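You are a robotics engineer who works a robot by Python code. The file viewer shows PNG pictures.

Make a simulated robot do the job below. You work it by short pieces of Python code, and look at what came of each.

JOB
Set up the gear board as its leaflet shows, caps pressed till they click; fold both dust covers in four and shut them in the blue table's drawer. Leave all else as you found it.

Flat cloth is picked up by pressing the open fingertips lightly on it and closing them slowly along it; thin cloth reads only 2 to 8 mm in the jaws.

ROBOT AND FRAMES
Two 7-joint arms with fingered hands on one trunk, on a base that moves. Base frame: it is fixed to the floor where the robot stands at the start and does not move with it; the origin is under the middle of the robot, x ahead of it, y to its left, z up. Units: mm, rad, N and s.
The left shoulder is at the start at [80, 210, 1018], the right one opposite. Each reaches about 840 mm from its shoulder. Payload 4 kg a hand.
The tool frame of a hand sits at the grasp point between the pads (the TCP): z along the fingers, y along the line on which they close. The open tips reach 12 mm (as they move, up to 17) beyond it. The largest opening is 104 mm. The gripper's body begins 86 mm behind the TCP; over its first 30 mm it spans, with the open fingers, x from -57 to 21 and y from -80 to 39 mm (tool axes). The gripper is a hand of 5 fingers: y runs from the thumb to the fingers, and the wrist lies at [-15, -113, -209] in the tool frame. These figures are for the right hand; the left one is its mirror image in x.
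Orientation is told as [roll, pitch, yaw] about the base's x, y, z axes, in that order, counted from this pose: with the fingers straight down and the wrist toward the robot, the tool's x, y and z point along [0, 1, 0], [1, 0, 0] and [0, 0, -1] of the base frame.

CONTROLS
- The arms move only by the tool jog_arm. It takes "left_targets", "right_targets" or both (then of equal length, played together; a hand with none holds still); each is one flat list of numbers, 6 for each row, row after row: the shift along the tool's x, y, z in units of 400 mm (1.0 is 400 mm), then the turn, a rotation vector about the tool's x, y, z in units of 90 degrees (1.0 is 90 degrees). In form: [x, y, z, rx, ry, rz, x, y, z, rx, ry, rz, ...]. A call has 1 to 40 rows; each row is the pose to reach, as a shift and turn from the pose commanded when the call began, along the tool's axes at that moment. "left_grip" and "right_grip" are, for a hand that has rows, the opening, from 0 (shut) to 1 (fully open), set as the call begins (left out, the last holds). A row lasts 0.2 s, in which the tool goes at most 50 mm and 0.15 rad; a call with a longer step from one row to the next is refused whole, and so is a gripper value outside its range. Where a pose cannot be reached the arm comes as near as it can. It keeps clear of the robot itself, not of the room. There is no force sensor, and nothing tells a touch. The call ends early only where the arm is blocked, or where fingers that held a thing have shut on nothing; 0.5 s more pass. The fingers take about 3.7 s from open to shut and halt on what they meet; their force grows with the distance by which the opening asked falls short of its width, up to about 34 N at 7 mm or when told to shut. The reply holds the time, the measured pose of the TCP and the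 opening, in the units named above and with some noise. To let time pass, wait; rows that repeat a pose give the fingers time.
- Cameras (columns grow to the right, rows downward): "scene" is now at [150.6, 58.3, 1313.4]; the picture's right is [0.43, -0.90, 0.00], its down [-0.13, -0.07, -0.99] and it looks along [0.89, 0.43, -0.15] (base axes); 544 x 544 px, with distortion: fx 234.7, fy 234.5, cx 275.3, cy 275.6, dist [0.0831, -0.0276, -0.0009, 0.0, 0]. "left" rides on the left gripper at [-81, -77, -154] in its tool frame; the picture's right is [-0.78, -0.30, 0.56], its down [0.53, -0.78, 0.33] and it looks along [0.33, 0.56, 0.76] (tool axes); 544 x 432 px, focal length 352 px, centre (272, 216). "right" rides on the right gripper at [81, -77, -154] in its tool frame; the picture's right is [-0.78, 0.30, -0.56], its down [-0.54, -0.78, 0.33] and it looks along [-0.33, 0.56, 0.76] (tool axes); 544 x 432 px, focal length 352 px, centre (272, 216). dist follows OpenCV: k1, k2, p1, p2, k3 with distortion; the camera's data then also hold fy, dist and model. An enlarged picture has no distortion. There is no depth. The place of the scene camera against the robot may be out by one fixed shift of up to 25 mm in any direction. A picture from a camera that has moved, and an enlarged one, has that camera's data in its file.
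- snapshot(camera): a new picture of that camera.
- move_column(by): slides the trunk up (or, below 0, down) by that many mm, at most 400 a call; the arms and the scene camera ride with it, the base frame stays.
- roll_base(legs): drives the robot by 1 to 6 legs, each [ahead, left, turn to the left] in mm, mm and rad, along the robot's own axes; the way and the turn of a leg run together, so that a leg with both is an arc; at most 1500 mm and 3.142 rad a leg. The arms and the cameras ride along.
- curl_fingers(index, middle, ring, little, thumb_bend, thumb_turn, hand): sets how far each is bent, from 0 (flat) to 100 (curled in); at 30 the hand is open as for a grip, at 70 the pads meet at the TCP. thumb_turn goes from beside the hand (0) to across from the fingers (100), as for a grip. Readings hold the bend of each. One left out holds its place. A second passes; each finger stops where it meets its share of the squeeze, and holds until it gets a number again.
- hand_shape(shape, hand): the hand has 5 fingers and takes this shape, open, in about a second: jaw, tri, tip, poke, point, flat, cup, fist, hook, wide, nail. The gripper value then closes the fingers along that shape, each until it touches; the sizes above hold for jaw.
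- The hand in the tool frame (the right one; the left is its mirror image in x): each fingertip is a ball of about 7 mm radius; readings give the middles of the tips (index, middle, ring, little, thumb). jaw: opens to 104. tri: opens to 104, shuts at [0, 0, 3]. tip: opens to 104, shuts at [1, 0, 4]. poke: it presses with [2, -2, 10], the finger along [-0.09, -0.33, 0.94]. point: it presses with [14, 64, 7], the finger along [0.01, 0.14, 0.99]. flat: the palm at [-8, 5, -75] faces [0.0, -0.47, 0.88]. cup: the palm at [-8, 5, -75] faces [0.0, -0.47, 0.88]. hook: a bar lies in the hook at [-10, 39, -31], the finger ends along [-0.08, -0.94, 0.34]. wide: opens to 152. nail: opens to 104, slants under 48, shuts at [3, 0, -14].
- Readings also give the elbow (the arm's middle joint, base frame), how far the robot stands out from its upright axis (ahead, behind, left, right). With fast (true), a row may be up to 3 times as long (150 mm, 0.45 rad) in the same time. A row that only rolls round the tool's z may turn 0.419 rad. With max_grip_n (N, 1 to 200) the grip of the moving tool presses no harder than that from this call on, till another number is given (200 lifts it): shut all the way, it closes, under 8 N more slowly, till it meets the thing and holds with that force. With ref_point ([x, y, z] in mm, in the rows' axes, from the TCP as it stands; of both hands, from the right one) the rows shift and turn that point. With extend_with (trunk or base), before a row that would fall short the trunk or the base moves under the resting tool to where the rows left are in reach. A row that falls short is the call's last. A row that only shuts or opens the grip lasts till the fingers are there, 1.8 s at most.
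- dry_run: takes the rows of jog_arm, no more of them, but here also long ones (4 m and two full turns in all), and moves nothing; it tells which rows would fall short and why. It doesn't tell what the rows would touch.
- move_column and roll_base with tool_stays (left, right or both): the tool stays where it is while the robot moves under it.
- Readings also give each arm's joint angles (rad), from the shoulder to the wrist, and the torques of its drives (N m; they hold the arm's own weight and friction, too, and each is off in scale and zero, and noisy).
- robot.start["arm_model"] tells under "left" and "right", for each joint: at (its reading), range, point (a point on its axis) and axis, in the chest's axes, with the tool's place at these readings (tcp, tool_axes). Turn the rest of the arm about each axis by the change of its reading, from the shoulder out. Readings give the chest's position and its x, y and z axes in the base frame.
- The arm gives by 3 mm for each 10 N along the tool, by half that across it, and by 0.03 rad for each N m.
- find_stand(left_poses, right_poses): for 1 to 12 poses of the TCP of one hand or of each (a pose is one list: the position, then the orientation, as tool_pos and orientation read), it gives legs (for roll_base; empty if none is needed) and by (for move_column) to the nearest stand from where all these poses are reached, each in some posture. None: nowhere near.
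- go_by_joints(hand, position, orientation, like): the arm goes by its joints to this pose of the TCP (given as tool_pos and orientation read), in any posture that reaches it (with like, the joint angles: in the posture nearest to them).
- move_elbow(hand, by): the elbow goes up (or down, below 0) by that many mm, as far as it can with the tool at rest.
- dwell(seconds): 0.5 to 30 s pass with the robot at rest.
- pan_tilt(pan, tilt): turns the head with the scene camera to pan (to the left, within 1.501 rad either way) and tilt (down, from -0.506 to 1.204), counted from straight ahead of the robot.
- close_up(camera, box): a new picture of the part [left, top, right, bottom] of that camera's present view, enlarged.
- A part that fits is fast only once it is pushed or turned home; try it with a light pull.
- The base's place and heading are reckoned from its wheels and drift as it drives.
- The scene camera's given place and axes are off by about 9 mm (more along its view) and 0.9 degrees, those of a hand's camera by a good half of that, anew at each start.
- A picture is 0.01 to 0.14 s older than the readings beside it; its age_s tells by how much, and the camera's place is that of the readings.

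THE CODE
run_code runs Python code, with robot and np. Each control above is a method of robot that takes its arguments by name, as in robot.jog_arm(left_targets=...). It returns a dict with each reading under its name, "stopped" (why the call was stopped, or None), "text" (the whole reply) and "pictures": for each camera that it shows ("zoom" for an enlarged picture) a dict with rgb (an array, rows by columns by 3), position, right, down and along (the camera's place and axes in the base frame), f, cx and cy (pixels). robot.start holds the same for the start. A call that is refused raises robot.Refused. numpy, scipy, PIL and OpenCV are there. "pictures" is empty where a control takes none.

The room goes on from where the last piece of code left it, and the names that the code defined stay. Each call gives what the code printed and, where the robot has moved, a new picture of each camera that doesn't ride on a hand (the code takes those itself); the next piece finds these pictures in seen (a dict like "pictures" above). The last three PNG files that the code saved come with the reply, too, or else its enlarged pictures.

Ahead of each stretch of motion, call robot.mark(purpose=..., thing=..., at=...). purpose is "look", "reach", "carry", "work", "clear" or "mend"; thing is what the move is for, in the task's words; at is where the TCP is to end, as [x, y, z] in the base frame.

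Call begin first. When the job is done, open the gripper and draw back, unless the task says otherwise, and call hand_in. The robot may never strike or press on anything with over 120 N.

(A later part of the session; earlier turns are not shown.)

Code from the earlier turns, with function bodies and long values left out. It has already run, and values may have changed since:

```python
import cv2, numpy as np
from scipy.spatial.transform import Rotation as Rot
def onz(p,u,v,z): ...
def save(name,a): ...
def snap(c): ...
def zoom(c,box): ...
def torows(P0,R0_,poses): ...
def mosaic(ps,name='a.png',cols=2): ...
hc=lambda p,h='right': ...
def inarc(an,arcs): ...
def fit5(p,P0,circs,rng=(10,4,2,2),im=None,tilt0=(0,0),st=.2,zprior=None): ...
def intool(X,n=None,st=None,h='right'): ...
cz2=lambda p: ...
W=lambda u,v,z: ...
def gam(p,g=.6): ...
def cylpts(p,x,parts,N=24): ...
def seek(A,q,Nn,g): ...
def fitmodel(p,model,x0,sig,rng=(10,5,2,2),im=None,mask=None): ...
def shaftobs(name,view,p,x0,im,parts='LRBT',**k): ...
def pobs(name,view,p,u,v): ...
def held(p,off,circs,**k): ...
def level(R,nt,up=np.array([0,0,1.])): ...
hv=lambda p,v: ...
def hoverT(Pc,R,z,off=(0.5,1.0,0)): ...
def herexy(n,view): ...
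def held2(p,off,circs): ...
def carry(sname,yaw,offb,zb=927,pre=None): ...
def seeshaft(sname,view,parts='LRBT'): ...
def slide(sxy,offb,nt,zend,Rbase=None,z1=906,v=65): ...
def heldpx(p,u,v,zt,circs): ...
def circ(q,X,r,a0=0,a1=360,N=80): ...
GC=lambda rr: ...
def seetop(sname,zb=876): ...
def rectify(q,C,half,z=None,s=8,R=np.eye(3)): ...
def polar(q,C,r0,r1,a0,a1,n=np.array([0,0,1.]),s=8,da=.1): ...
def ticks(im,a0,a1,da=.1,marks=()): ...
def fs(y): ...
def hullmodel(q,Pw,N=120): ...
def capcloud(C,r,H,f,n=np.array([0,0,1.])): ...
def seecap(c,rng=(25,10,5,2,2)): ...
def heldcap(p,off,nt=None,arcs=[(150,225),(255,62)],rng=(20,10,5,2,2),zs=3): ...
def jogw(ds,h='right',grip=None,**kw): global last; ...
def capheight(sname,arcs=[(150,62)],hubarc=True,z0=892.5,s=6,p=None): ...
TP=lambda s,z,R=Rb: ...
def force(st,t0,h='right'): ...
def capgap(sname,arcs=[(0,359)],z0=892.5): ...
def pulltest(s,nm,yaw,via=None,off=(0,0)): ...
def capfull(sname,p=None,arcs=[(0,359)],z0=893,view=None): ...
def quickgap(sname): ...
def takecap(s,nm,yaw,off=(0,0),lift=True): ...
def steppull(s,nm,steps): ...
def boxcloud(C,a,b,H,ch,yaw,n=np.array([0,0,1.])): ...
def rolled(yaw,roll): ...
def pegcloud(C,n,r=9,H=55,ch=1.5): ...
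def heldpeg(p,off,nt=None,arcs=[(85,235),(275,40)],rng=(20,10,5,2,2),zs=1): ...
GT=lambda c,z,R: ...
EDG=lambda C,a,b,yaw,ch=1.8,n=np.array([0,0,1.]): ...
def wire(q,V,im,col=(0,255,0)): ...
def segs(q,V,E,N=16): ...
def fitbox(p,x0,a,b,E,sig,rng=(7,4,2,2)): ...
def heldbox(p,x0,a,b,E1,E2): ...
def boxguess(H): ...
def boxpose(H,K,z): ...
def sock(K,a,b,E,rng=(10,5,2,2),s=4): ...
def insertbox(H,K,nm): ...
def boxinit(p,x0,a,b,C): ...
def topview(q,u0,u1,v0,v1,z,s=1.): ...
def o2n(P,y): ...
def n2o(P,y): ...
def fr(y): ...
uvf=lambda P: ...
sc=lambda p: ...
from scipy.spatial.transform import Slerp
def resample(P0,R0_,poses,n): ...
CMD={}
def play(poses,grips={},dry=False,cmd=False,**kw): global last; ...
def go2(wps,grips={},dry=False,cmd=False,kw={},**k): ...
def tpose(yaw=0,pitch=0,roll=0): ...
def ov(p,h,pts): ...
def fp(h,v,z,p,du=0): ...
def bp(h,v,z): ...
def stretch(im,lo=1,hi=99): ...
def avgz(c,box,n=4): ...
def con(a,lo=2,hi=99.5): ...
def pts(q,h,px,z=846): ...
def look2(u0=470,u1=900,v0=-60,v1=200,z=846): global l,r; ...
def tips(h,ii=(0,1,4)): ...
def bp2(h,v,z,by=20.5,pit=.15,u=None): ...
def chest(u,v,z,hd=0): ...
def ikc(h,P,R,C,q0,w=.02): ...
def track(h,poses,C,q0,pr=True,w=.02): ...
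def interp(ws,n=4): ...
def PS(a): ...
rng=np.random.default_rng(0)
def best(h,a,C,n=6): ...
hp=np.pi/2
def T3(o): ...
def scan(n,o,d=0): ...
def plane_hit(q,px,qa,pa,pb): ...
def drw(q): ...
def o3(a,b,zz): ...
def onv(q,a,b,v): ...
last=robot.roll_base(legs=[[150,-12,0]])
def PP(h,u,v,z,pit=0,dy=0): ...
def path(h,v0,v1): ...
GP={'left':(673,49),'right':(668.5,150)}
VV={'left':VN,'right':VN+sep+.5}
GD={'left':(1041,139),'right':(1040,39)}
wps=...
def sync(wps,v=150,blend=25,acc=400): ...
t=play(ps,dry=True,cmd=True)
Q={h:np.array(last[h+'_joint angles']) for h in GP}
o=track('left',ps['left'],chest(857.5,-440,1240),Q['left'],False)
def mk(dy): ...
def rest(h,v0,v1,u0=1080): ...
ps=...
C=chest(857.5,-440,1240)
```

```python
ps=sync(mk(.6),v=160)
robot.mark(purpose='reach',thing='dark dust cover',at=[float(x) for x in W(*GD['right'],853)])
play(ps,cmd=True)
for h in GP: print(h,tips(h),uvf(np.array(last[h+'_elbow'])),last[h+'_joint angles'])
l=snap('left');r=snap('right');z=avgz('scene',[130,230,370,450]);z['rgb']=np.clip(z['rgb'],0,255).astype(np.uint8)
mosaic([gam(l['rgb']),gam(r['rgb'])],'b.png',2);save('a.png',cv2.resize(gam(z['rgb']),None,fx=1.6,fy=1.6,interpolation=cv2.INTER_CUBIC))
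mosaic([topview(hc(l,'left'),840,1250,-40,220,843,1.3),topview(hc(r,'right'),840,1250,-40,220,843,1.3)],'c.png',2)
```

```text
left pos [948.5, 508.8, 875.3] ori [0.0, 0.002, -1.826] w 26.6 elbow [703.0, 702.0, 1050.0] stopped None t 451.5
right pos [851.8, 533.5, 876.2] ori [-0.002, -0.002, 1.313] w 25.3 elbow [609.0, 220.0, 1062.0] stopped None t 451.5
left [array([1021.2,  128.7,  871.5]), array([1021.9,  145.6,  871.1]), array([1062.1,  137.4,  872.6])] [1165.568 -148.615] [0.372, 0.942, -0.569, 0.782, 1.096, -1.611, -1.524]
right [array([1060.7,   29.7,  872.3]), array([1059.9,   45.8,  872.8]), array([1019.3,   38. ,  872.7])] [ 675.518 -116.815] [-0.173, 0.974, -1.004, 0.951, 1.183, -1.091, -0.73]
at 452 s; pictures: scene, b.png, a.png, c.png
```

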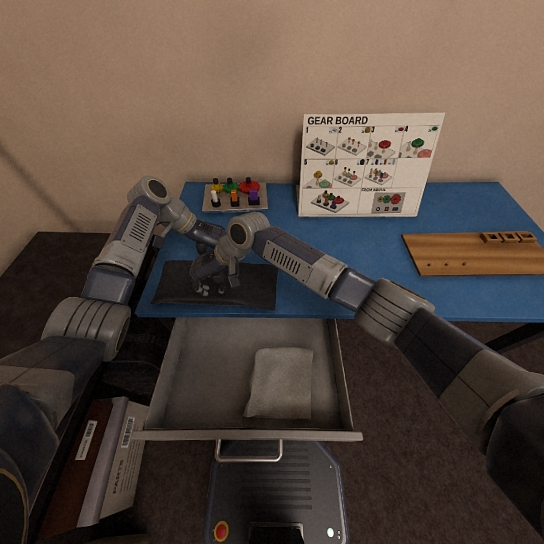

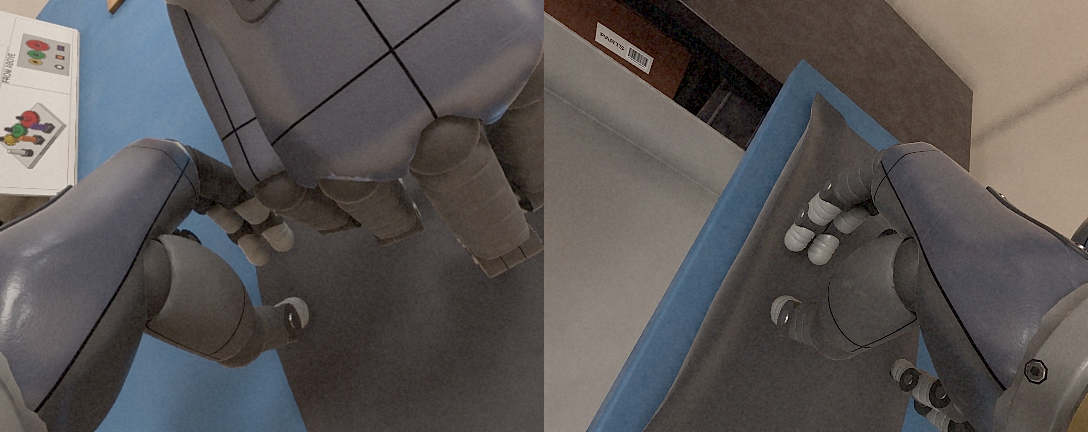

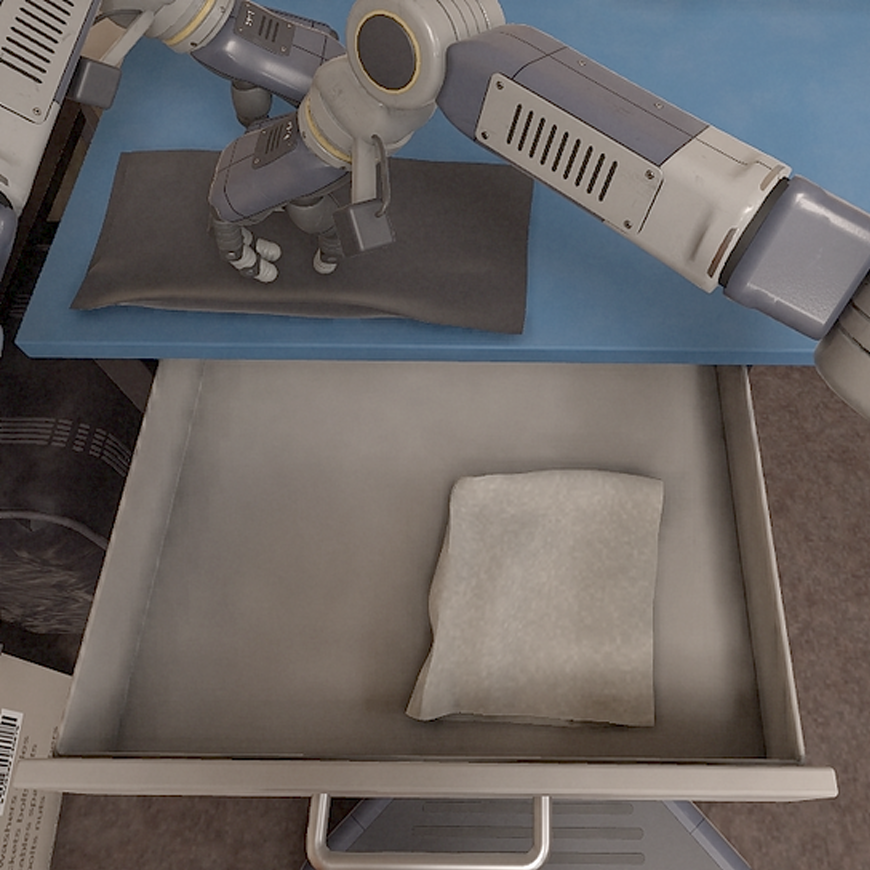

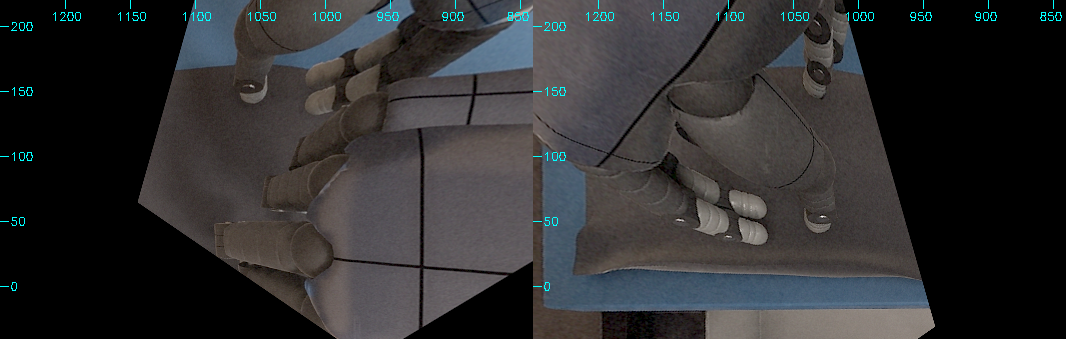

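```python
GD={'left':(1041,140.5),'right':(1040.5,41.5)}
T0={h:last[h+'_joint torques'] for h in GP}
play({h:[PP(h,*GD[h],z) for z in (873,869,864,859,854.5,851.5)] for h in GP},grips={'left':.39,'right':.39},cmd=True)
for h in GP: print(h,force(last,T0[h],h),tips(h))
play({h:[CMD[h]]*2 for h in GP},grips={'left':0,'right':0},cmd=True,max_grip_n=6)
for h in GP: print(h,force(last,T0[h],h),last[h+'_fingertips'])
l=snap('left');r=snap('right');z=zoom('scene',[140,215,290,330])
mosaic([gam(l['rgb']),gam(r['rgb'])],'b.png',2);save('a.png',gam(z['rgb']))
```

```text
left pos [950.0, 508.2, 854.1] ori [0.0, 0.0, -1.827] w 40.0 elbow [702.0, 698.0, 1048.1] stopped None t 453.0
right pos [854.1, 533.5, 853.7] ori [-0.002, -0.002, 1.313] w 39.2 elbow [606.0, 226.0, 1057.0] stopped None t 453.0
left (array([-0.969,  1.187,  3.407]), array([-0.3,  0.4, -0.1, -0.7,  0. , -0. , -0. ])) [array([1013.7,  130.6,  849.2]), array([1013.6,  147.4,  851.4]), array([1069.1,  139.1,  851.9])]
right (array([ 0.075, -0.835,  1.411]), array([-0.2,  0.4, -0.2, -0.6,  0.1, -0. , -0. ])) [array([1068.3,   30.9,  849.6]), array([1066.8,   48.5,  849.6]), array([1012.6,   40.3,  850. ])]
left pos [949.7, 508.0, 855.3] ori [0.0, 0.002, -1.826] w 0.0 elbow [702.0, 698.0, 1049.0] stopped None t 455.7
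right pos [854.3, 532.7, 854.6] ori [-0.003, -0.002, 1.313] w 0.0 elbow [606.0, 226.0, 1057.0] stopped None t 455.7
left (array([-2.352,  2.022,  6.952]), array([ 0.3,  0.2, -0.4, -0.7,  0.1,  0. ,  0. ])) [[-8.8, 4.2, 5.5], [8.0, 4.2, 3.7], [25.2, -7.2, -61.1], [35.5, -7.6, -66.6], [0.7, -13.5, 3.4]]
right (array([ 0.506, -0.904,  3.141]), array([-0.2,  0.3, -0.2, -0.4,  0. , -0. ,  0. ])) [[9.8, 2.7, 4.0], [-8.0, 5.4, 5.3], [-24.8, -6.8, -62.4], [-36.5, -7.3, -67.8], [-1.0, -10.2, 3.5]]
at 456 s; pictures: scene, b.png, a.png
```

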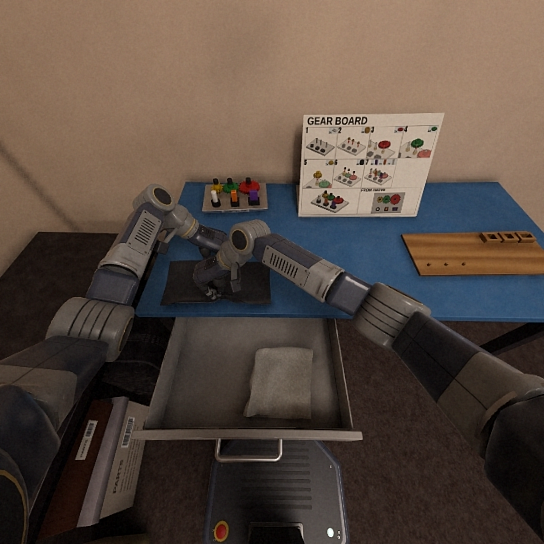

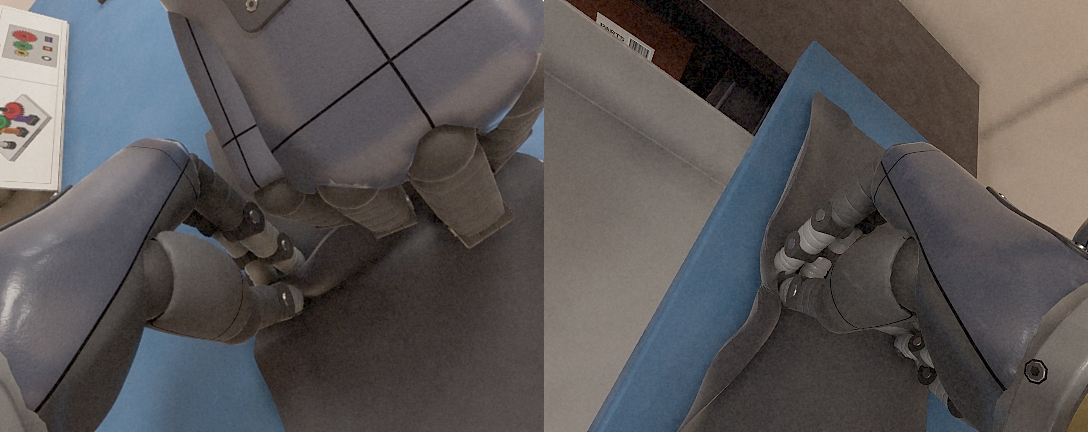

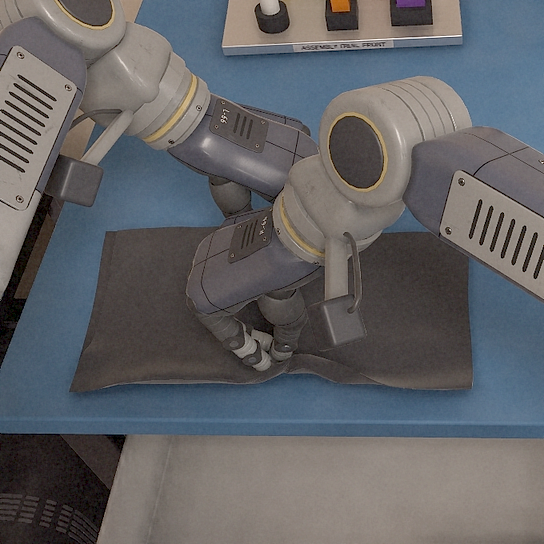

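```python
sep=99.5
robot.mark(purpose='work',thing='dark dust cover: fold in four',at=[float(x) for x in W(1041,32,1024)])
wps={'left':[PP('left',*GD['left'],900),PP('left',1041,32+sep,1024)],'right':[PP('right',*GD['right'],900),PP('right',1041,32,1024)]}
t=go2(wps,dry=True,cmd=True);print(t)
if t.startswith('every'):
    go2(wps,cmd=True,v=90)
    for h in GP: print(h,last[h+'_fingertips'])
    l=snap('left');r=snap('right');z=avgz('scene',[130,170,290,330]);z['rgb']=np.clip(z['rgb'],0,255).astype(np.uint8)
    mosaic([gam(l['rgb']),gam(r['rgb'])],'b.png',2);save('a.png',gam(z['rgb']))
```

```text
every row is in reach
left fingertips at the last pose, as now bent (base frame): [[931.0, 509.0, 1019.0], [949.0, 504.0, 1020.0], [967.0, 511.0, 1085.0], [978.0, 509.0, 1091.0], [945.0, 523.0, 1020.0]]
right fingertips at the last pose, as now bent (base frame): [[836.0, 541.0, 1021.0], [854.0, 539.0, 1020.0], [867.0, 523.0, 1087.0], [878.0, 520.0, 1093.0], [843.0, 526.0, 1021.0]]
left pos [941.0, 511.1, 1024.5] ori [-0.002, 0.0, -1.826] w 0.0 elbow [731.1, 709.0, 1095.0] stopped None t 458.4
right pos [844.9, 535.9, 1025.5] ori [-0.002, -0.002, 1.314] w 0.0 elbow [641.0, 216.0, 1119.0] stopped None t 458.4
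left [[-8.9, 2.7, 4.2], [9.3, 3.7, 5.0], [25.6, -4.0, -66.2], [37.1, -5.9, -71.0], [0.7, -13.5, 3.4]]
right [[10.2, 1.7, 3.4], [-8.0, 5.4, 5.3], [-26.0, -4.0, -64.9], [-36.7, -4.7, -70.2], [-1.0, -10.2, 3.5]]
at 459 s; pictures: scene, b.png, a.png
```

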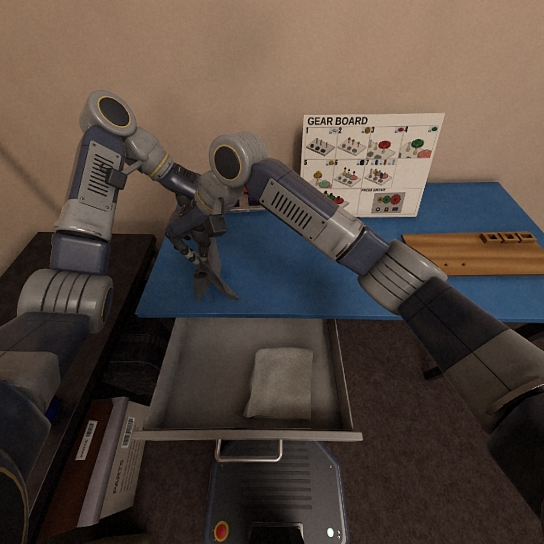

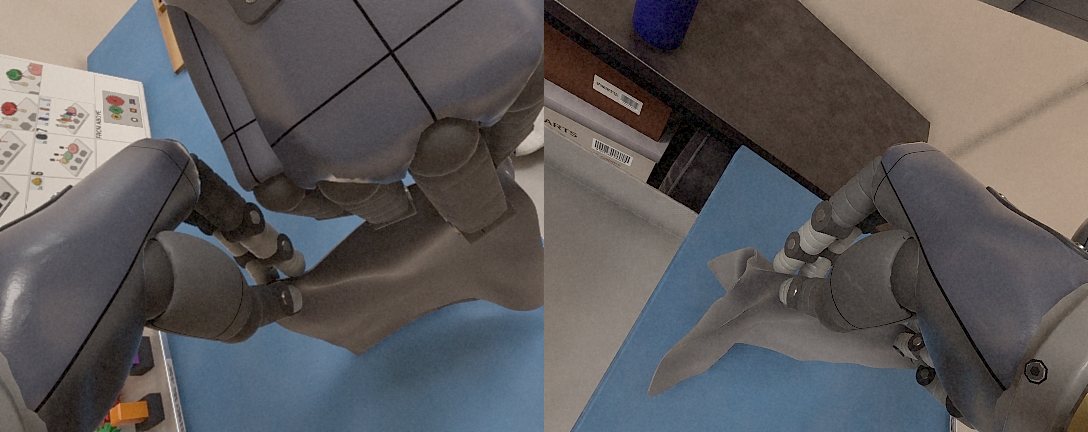

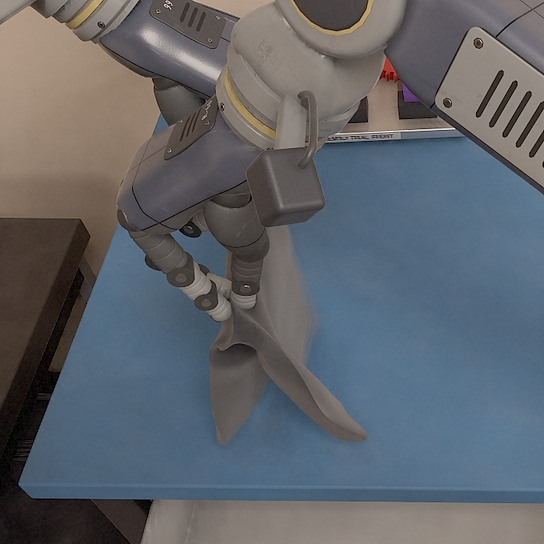

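```python
Z=sc(z);L=hc(l,'left');Rr=hc(r,'right')
print('near right',T3([(Z,366,437),(Rr,106,394)]),'near left',T3([(Z,221,444),(Rr,164,263)]))
print('far left',[np.r_[uvf(onz(L,358,356,zz)),zz].round(0) for zz in (860,870)],'left bottom',[np.r_[uvf(onz(L,a,b,865)),865].round(0) for a,b in [(400,325),(450,303),(480,299),(520,310)]])
print('right bottom',[np.r_[uvf(onz(Z,a,b,865)),865].round(0) for a,b in [(305,365),(318,322),(300,270)]])
zs=avgz('scene',[225,320,345,440]);zs['rgb']=np.clip(zs['rgb'],0,255).astype(np.uint8)
save('a.png',topview(sc(zs),690,1000,-280,-30,722,2.5))
```

```text
near right (array([970.3,  20. , 858.8]), [0.46, 0.46]) near left (array([1086.4,   12.2,  857.3]), [0.02, 0.02])
far left [array([1071.,  162.,  860.]), array([1072.,  159.,  870.])] left bottom [array([1063.,  115.,  865.]), array([1064.,   71.,  865.]), array([1070.,   50.,  865.]), array([1088.,   32.,  865.])]
right bottom [array([1029.,   85.,  865.]), array([1024.,  131.,  865.]), array([1050.,  192.,  865.])]
at 461 s; pictures: a.png
```

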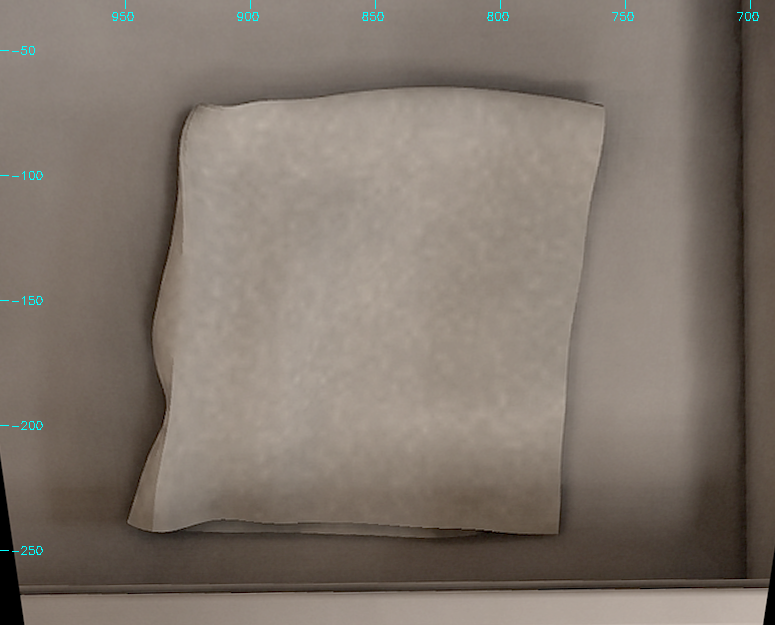

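```python
VV={'right':-194,'left':-194+sep}
robot.mark(purpose='carry',thing='dark dust cover',at=[float(x) for x in W(1086,VV['right'],738)])
w1={h:[PP(h,940,VV[h]+40,1024),PP(h,905,VV[h],1000),PP(h,905,VV[h],915),PP(h,918,VV[h],885),PP(h,935,VV[h],866),PP(h,1005,VV[h],857)] for h in GP}
tl={'left':.2,'right':0}
w2={h:[PP(h,1022,VV[h],820),PP(h,1060,VV[h],768,tl[h]*.7),PP(h,1086,VV[h],738,tl[h]),PP(h,1094,VV[h],790,tl[h]),PP(h,1060,VV[h],900)] for h in GP}
a={h+'_targets':torows(*CMD[h],w1[h]+w2[h]) for h in GP};t0_=robot.dry_run(**a)['text'].split('\n')[0];print(t0_)
ps=sync(w1,v=115,blend=16);t=play(ps,dry=True,cmd=True);print(len(ps['left']),t.split('\n')[0])
if t.startswith('every') and t0_.startswith('every'):
    play(ps,cmd=True)
    for h in GP: print(h,last[h+'_fingertips'],uvf(np.array(last[h+'_elbow'])))
    l=snap('left');r=snap('right');z=zoom('scene',[150,290,330,460])
    mosaic([gam(l['rgb']),gam(r['rgb'])],'b.png',2);save('a.png',gam(z['rgb']))
```

```text
every row is in reach
23 every row is in reach
left pos [713.5, 533.7, 856.9] ori [-0.002, 0.0, -1.827] w 0.0 elbow [506.0, 772.0, 961.9] stopped None t 466.2
right pos [617.6, 558.7, 857.9] ori [0.0, 0.002, 1.314] w 0.0 elbow [486.0, 185.0, 973.0] stopped None t 466.2
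left [[-8.9, 2.7, 4.2], [9.3, 3.7, 5.0], [25.6, -4.0, -66.2], [37.1, -5.9, -71.0], [0.7, -13.5, 3.4]] [1183.111 -356.944]
right [[10.2, 1.7, 3.4], [-8.0, 5.4, 5.3], [-26.0, -4.0, -64.9], [-36.7, -4.7, -70.2], [-1.1, -8.9, 3.9]] [ 610.359 -226.853]
at 467 s; pictures: scene, b.png, a.png
```

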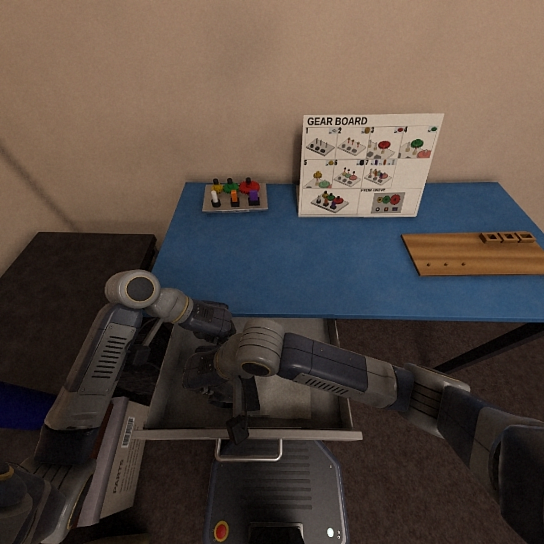

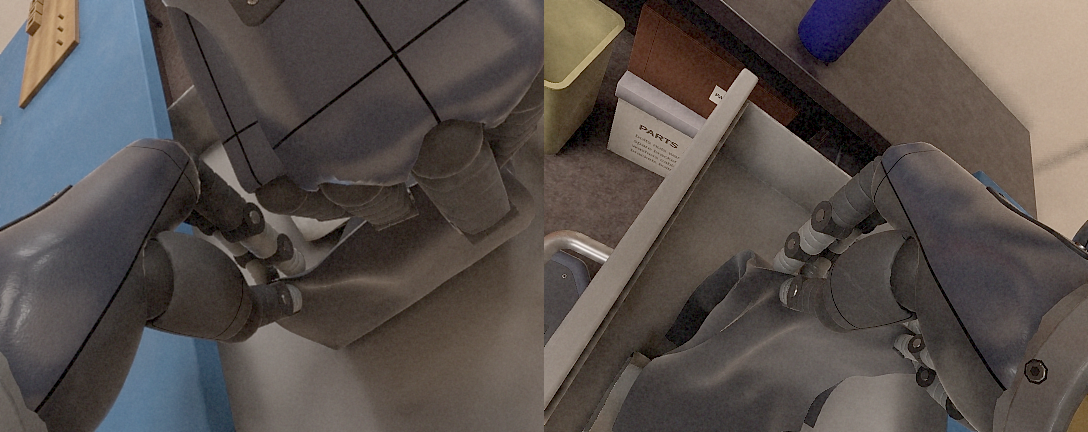

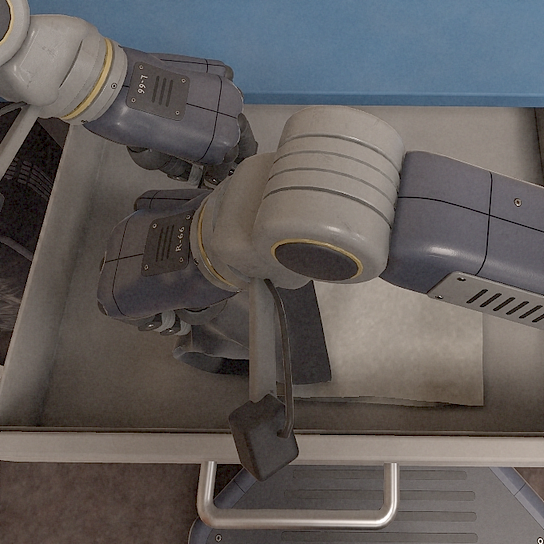

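```python
za=avgz('right',[50,225,310,432]);zb=avgz('left',[260,170,544,400])
mosaic([con(za['rgb'],1,97),con(zb['rgb'],1,97)],'a.png',2)
Rr=hc(r,'right');print([np.r_[uvf(onz(Rr,a,b,714)),714].round(0) for a,b in [(124,335),(140,343)]])
```

```text
[array([ 974., -219.,  714.]), array([ 974., -205.,  714.])]
at 467 s; pictures: a.png
```

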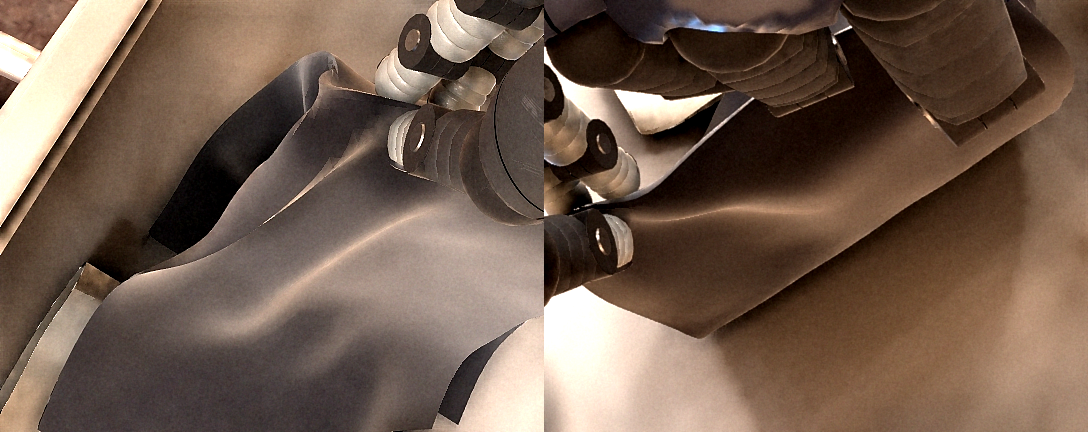

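```python
ps=sync({h:[PP(h,1006,VV[h],838),PP(h,1014,VV[h],812)] for h in GP},v=60,blend=10)
t=play(ps,dry=True,cmd=True);print(t.split('\n')[0])
play(ps,cmd=True)
za=avgz('right',[30,200,330,432]);zb=avgz('left',[244,170,544,420]);z=zoom('scene',[170,320,330,450])
mosaic([con(za['rgb'],1,97),con(zb['rgb'],1,97)],'a.png',2);save('b.png',gam(z['rgb']))
```

```text
every row is in reach
left pos [715.8, 541.8, 812.3] ori [-0.002, 0.0, -1.827] w 0.0 elbow [487.1, 761.0, 957.0] stopped None t 468.1
right pos [619.8, 567.0, 813.1] ori [0.0, 0.002, 1.313] w 0.0 elbow [471.0, 190.0, 966.0] stopped None t 468.1
at 469 s; pictures: scene, a.png, b.png
```

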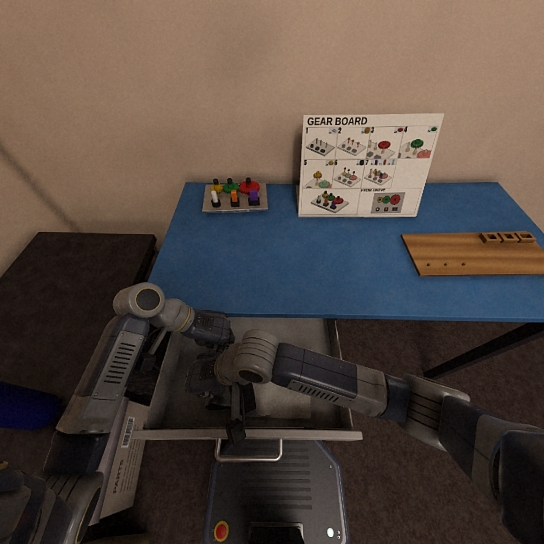

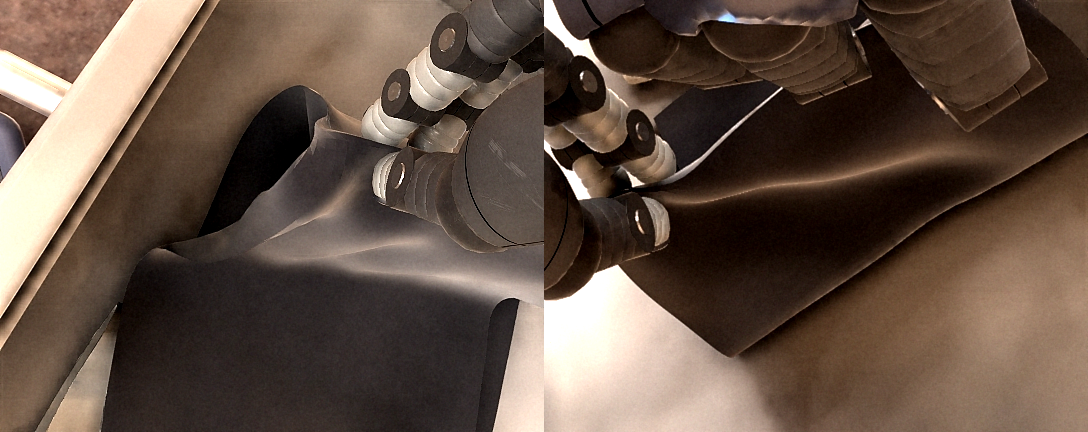

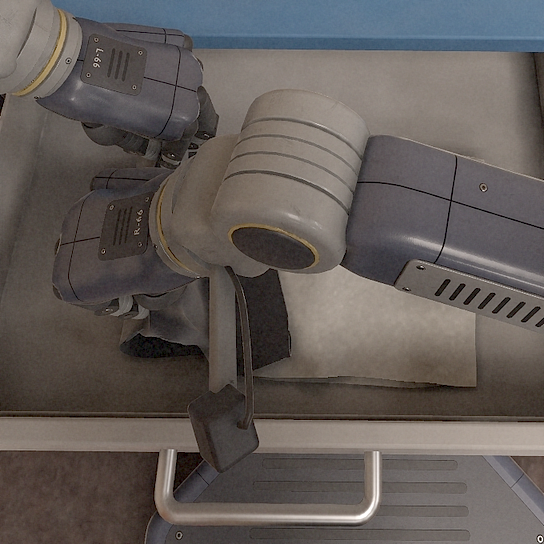

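```python
L=hc(zb,'left');Rr=hc(za,'right')
for px in [(189,357),(300,277),(400,210),(530,145)]: print(px,[np.r_[uvf(onz(L,*px,zz)),zz].round(0) for zz in (714,725,740)])
for px in [(300,86),(250,120),(222,180),(198,235)]: print('R',px,[np.r_[uvf(onz(Rr,*px,zz)),zz].round(0) for zz in (714,730)])
zc2=avgz('left',[300,330,400,410],6);save('a.png',con(zc2['rgb'],1,90))
```

```text
(189, 357) [array([1061.,  -67.,  714.]), array([1063.,  -72.,  725.]), array([1065.,  -78.,  740.])]
(300, 277) [array([1051., -124.,  714.]), array([1053., -126.,  725.]), array([1056., -129.,  740.])]
(400, 210) [array([1044., -169.,  714.]), array([1047., -169.,  725.]), array([1050., -169.,  740.])]
(530, 145) [array([1043., -216.,  714.]), array([1046., -215.,  725.]), array([1049., -212.,  740.])]
R (300, 86) [array([1062., -212.,  714.]), array([1054., -216.,  730.])]
R (250, 120) [array([1036., -225.,  714.]), array([1030., -228.,  730.])]
R (222, 180) [array([1009., -223.,  714.]), array([1004., -226.,  730.])]
R (198, 235) [array([ 986., -222.,  714.]), array([ 983., -225.,  730.])]
at 469 s; pictures: a.png
```

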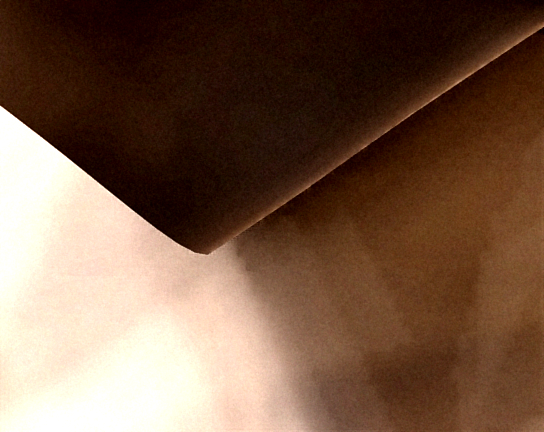

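```python
robot.mark(purpose='mend',thing='dark dust cover: start laying it farther right',at=[float(x) for x in W(960,VV['right'],864)])
w1={h:[PP(h,995,VV[h],880),PP(h,965,VV[h],918),PP(h,870,VV[h],920),PP(h,852,VV[h],906),PP(h,864,VV[h],886),PP(h,885,VV[h],874),PP(h,962,VV[h],862)] for h in GP}
ps=sync(w1,v=95,blend=12);t=play(ps,dry=True,cmd=True);print(len(ps['left']),t.split('\n')[0])
if t.startswith('every'):
    play(ps,cmd=True)
    for h in GP: print(h,last[h+'_fingertips'],uvf(np.array(last[h+'_elbow'])))
    za=avgz('right',[30,200,330,432]);zb=avgz('left',[244,170,544,420]);z=zoom('scene',[180,320,340,450])
    mosaic([con(za['rgb'],1,97),con(zb['rgb'],1,97)],'a.png',2);save('b.png',gam(z['rgb']))
```

```text
21 every row is in reach
left pos [701.9, 491.5, 862.5] ori [-0.002, -0.002, -1.827] w 0.0 elbow [520.0, 766.0, 962.0] stopped None t 474.0
right pos [606.7, 517.0, 863.1] ori [0.002, 0.002, 1.313] w 0.0 elbow [416.0, 191.0, 951.0] stopped None t 474.0
left [[-8.9, 2.7, 4.2], [9.3, 3.7, 5.0], [25.6, -4.0, -66.2], [37.1, -5.9, -71.0], [1.0, -12.5, 4.9]] [1180.873 -341.878]
right [[10.2, 1.7, 3.4], [-8.0, 5.4, 5.3], [-26.0, -4.0, -64.9], [-36.7, -4.7, -70.2], [-1.1, -8.9, 3.9]] [ 598.341 -296.074]
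at 474 s; pictures: scene, a.png, b.png
```

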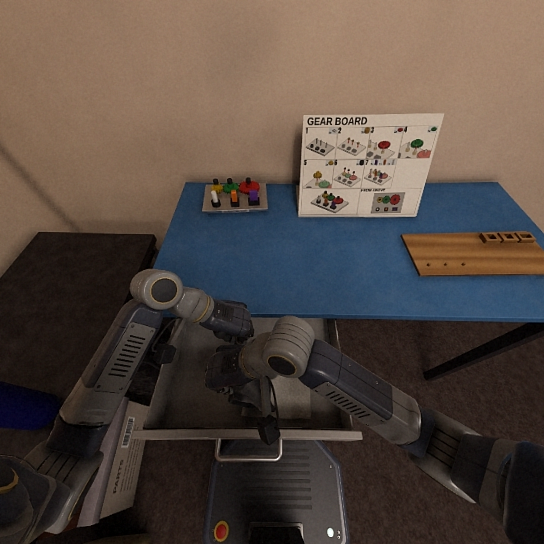

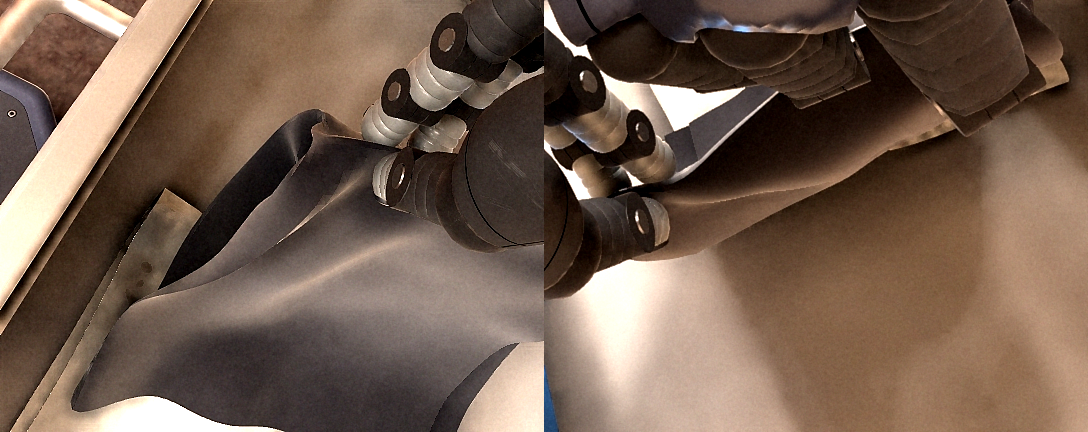

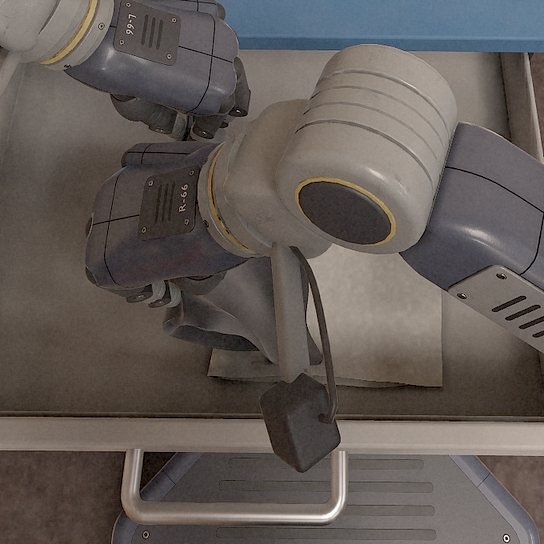

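```python
robot.mark(purpose='carry',thing='dark dust cover',at=[float(x) for x in W(1088,VV['right'],738)])
tl={'left':.2,'right':-.1}
w2={h:[PP(h,1012,VV[h],820,tl[h]*.3),PP(h,1062,VV[h],770,tl[h]*.8),PP(h,1088,VV[h],738,tl[h])] for h in GP}
ps=sync(w2,v=75,blend=15);t=play(ps,dry=True,cmd=True);print(len(ps['left']),t.split('\n')[0])
if t.startswith('every'):
    T0={h:last[h+'_joint torques'] for h in GP}
    play(ps,cmd=True)
    for h in GP: print(h,last[h+'_fingertips'],uvf(np.array(last[h+'_elbow'])),uvf(np.array(last[h+'_tool_pos'])))
    l=snap('left');r=snap('right');z=zoom('scene',[140,300,330,460])
    mosaic([gam(l['rgb']),gam(r['rgb'])],'a.png',2);save('b.png',gam(z['rgb']))
```

```text
13 every row is in reach
left pos [734.5, 614.0, 737.9] ori [0.003, 0.203, -1.827] w 0.0 elbow [487.0, 792.0, 969.0] stopped None t 477.1
right pos [638.7, 639.3, 739.6] ori [0.0, -0.099, 1.312] w 0.0 elbow [493.0, 234.0, 967.0] stopped None t 477.1
left [[-8.9, 2.7, 4.2], [9.3, 3.5, 4.2], [25.6, -4.0, -66.2], [37.1, -5.9, -71.0], [0.6, -12.3, 3.7]] [1197.615 -380.41 ] [1088.486  -95.75 ]
right [[10.2, 1.7, 3.4], [-8.0, 5.4, 5.3], [-26.0, -4.0, -64.9], [-36.7, -4.7, -70.2], [-1.1, -10.3, 3.5]] [ 659.526 -232.557] [1088.564 -194.835]
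at 477 s; pictures: scene, a.png, b.png
```

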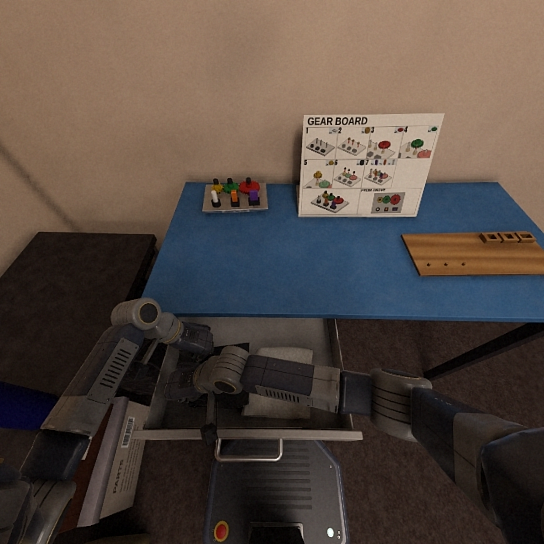

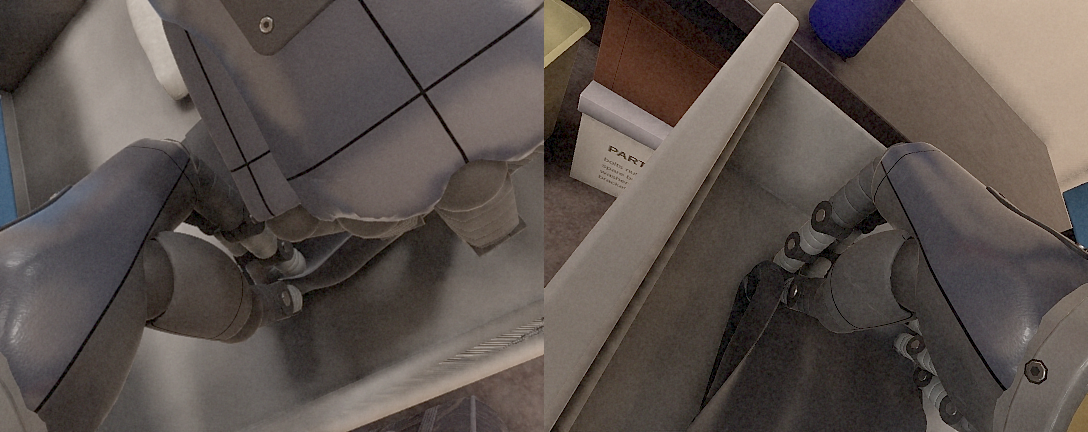

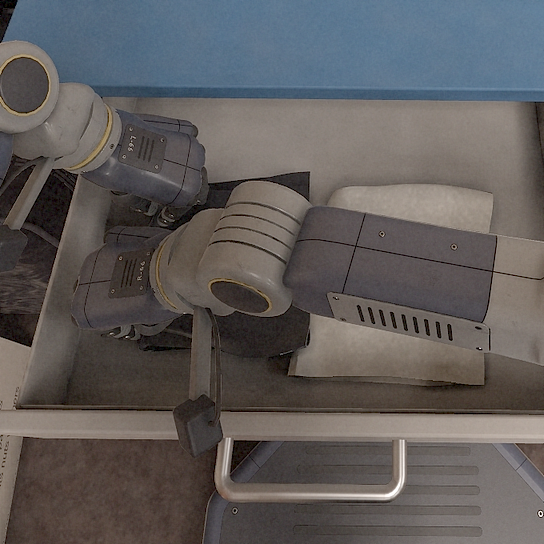

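```python
w3={'left':[PP('left',1096,VV['left'],790,.2),PP('left',1092,VV['left'],880,.1),PP('left',1110,-110,940,0,.3),PP('left',1130,-130,960,-.1,.6),PP('left',1135,-140,965,-.15,.7)],
    'right':[PP('right',1096,VV['right'],790,-.1),PP('right',1070,VV['right'],880,-.1),PP('right',930,-230,905,-.1,-.2),(W(790,-300,885),tpose(.9,-.3)),(W(765,-335,860),tpose(.7,-.45))]}
ps=sync(w3,v=170,blend=22);print(len(ps['left']),play(ps,dry=True,cmd=True).split('\n')[0])
for yw,pt in ((.6,-.6),(.7,-.7),(.4,-.7)):
    pu=[(W(770,-325,790),tpose(yw,pt)),(W(775,-295,768),tpose(yw,pt)),(W(790,-160,768),tpose(yw*.6,-.75)),(W(790,-27,768),tpose(.2,-.85))]
    print(yw,pt,robot.dry_run(right_targets=torows(*CMD['right'],ps['right']+pu),left_targets=torows(*CMD['left'],ps['left']+[ps['left'][-1]]*4))['text'].split('\n')[0])
```

```text
18 right hand would fall short: row 14 (row 14: joint 2 at its end (1 is at the shoulder); short by 7.0 mm and 0.017 rad; another posture of the arm reaches the last pose; with extend_with the robot looks for a place from which the rows are in reach)
0.6 -0.6 right hand would fall short: row 14 (row 14: joint 2 at its end (1 is at the shoulder); short by 7.0 mm and 0.017 rad; another posture of the arm reaches the last pose; with extend_with the robot looks for a place from which the rows are in reach)
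0.7 -0.7 right hand would fall short: row 14 (row 14: joint 2 at its end (1 is at the shoulder); short by 7.0 mm and 0.017 rad; another posture of the arm reaches the last pose; with extend_with the robot looks for a place from which the rows are in reach)
0.4 -0.7 right hand would fall short: row 14 (row 14: joint 2 at its end (1 is at the shoulder); short by 7.0 mm and 0.017 rad; another posture of the arm reaches the last pose; with extend_with the robot looks for a place from which the rows are in reach)
at 477 s; pictures: scene
```

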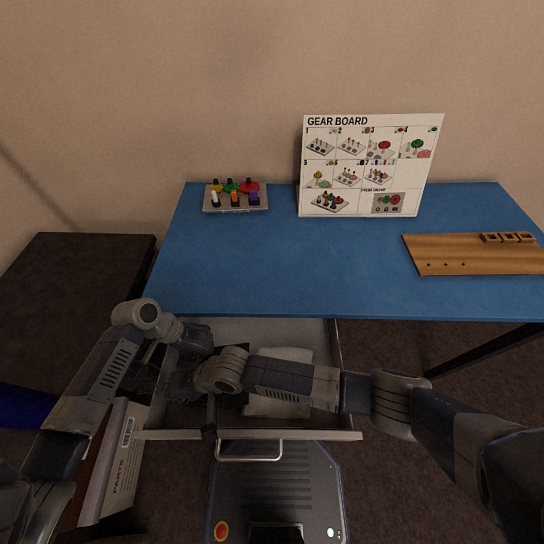

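```python
w3['right']=[PP('right',1096,VV['right'],790,-.1),PP('right',1070,VV['right'],880,-.1),PP('right',930,-195,905,-.1,-.3),(W(800,-195,900),tpose(.75,-.3)),(W(765,-195,895),tpose(.5,-.45))]
ps=sync(w3,v=170,blend=22);t=play(ps,dry=True,cmd=True);print(len(ps['left']),t.split('\n')[0])
if t.startswith('every'):
    robot.mark(purpose='clear',thing='dark dust cover',at=[float(x) for x in W(765,-195,895)])
    play({h:[CMD[h]] for h in GP},grips={'left':.22,'right':.22},cmd=True)
    play(ps,cmd=True)
    for h in GP: print(h,uvf(np.array(last[h+'_elbow'])))
    zs=avgz('scene',[140,310,350,450],6);zs['rgb']=np.clip(zs['rgb'],0,255).astype(np.uint8)
    save('a.png',con(topview(sc(zs),690,1170,-290,-10,720,2.2),1,97))
    l=snap('left');r=snap('right');mosaic([gam(l['rgb']),gam(r['rgb'])],'b.png',2)
```

```text
18 every row is in reach
left pos [734.5, 613.8, 738.0] ori [0.003, 0.203, -1.827] w 24.4 elbow [487.0, 792.0, 969.0] stopped None t 478.4
right pos [638.4, 639.2, 739.4] ori [0.0, -0.1, 1.311] w 23.1 elbow [492.0, 234.0, 966.9] stopped None t 478.4
left pos [703.5, 670.3, 965.8] ori [0.0, -0.143, -1.135] w 24.4 elbow [453.0, 731.0, 949.0] stopped None t 483.4
right pos [555.3, 326.8, 895.6] ori [0.0, -0.447, 0.246] w 23.1 elbow [92.0, 310.0, 1137.0] stopped None t 483.4
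left [1129.97  -397.761]
right [ 630.94  -639.694]
at 483 s; pictures: scene, a.png, b.png
```

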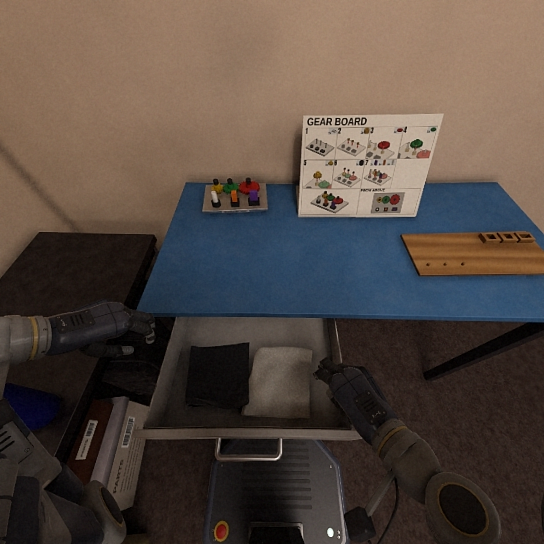

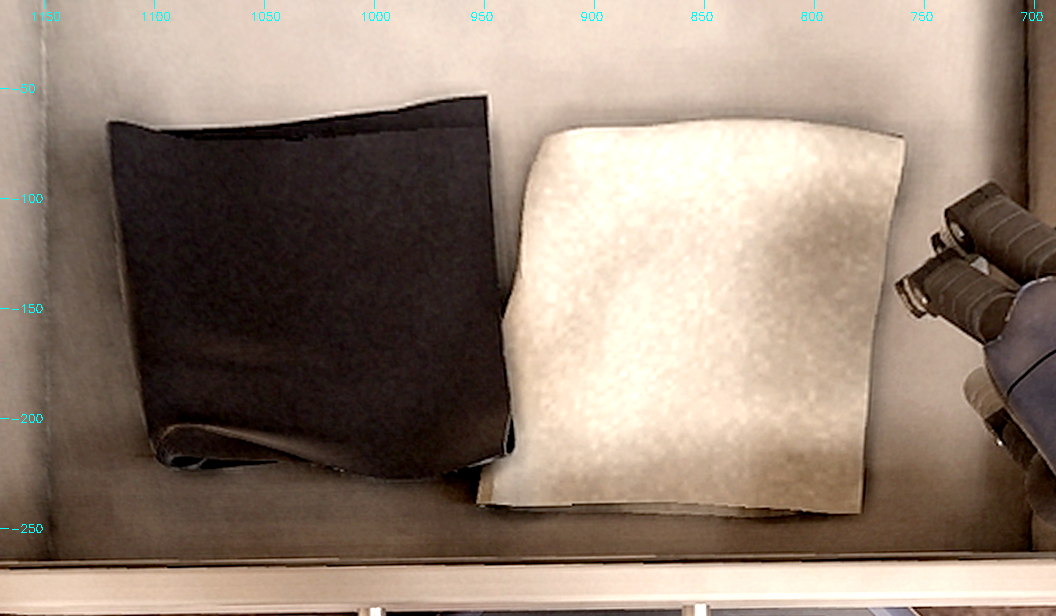

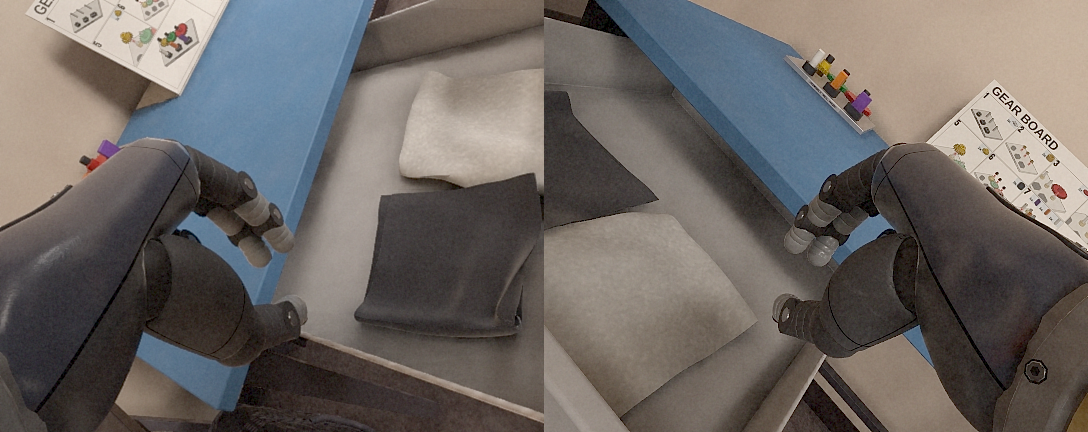

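```python
za=avgz('left',[335,150,544,350]);zb=avgz('scene',[175,335,270,425]);zc2=avgz('scene',[235,335,330,430]);zd=avgz('right',[0,70,230,300])
mosaic([con(za['rgb'],1,70),con(zb['rgb'],1,70),con(zc2['rgb'],5,99.5),con(zd['rgb'],1,97)],'a.png',2)
Z=sc(zs);L=hc(l,'left')
```

```text
at 483 s; pictures: a.png
```

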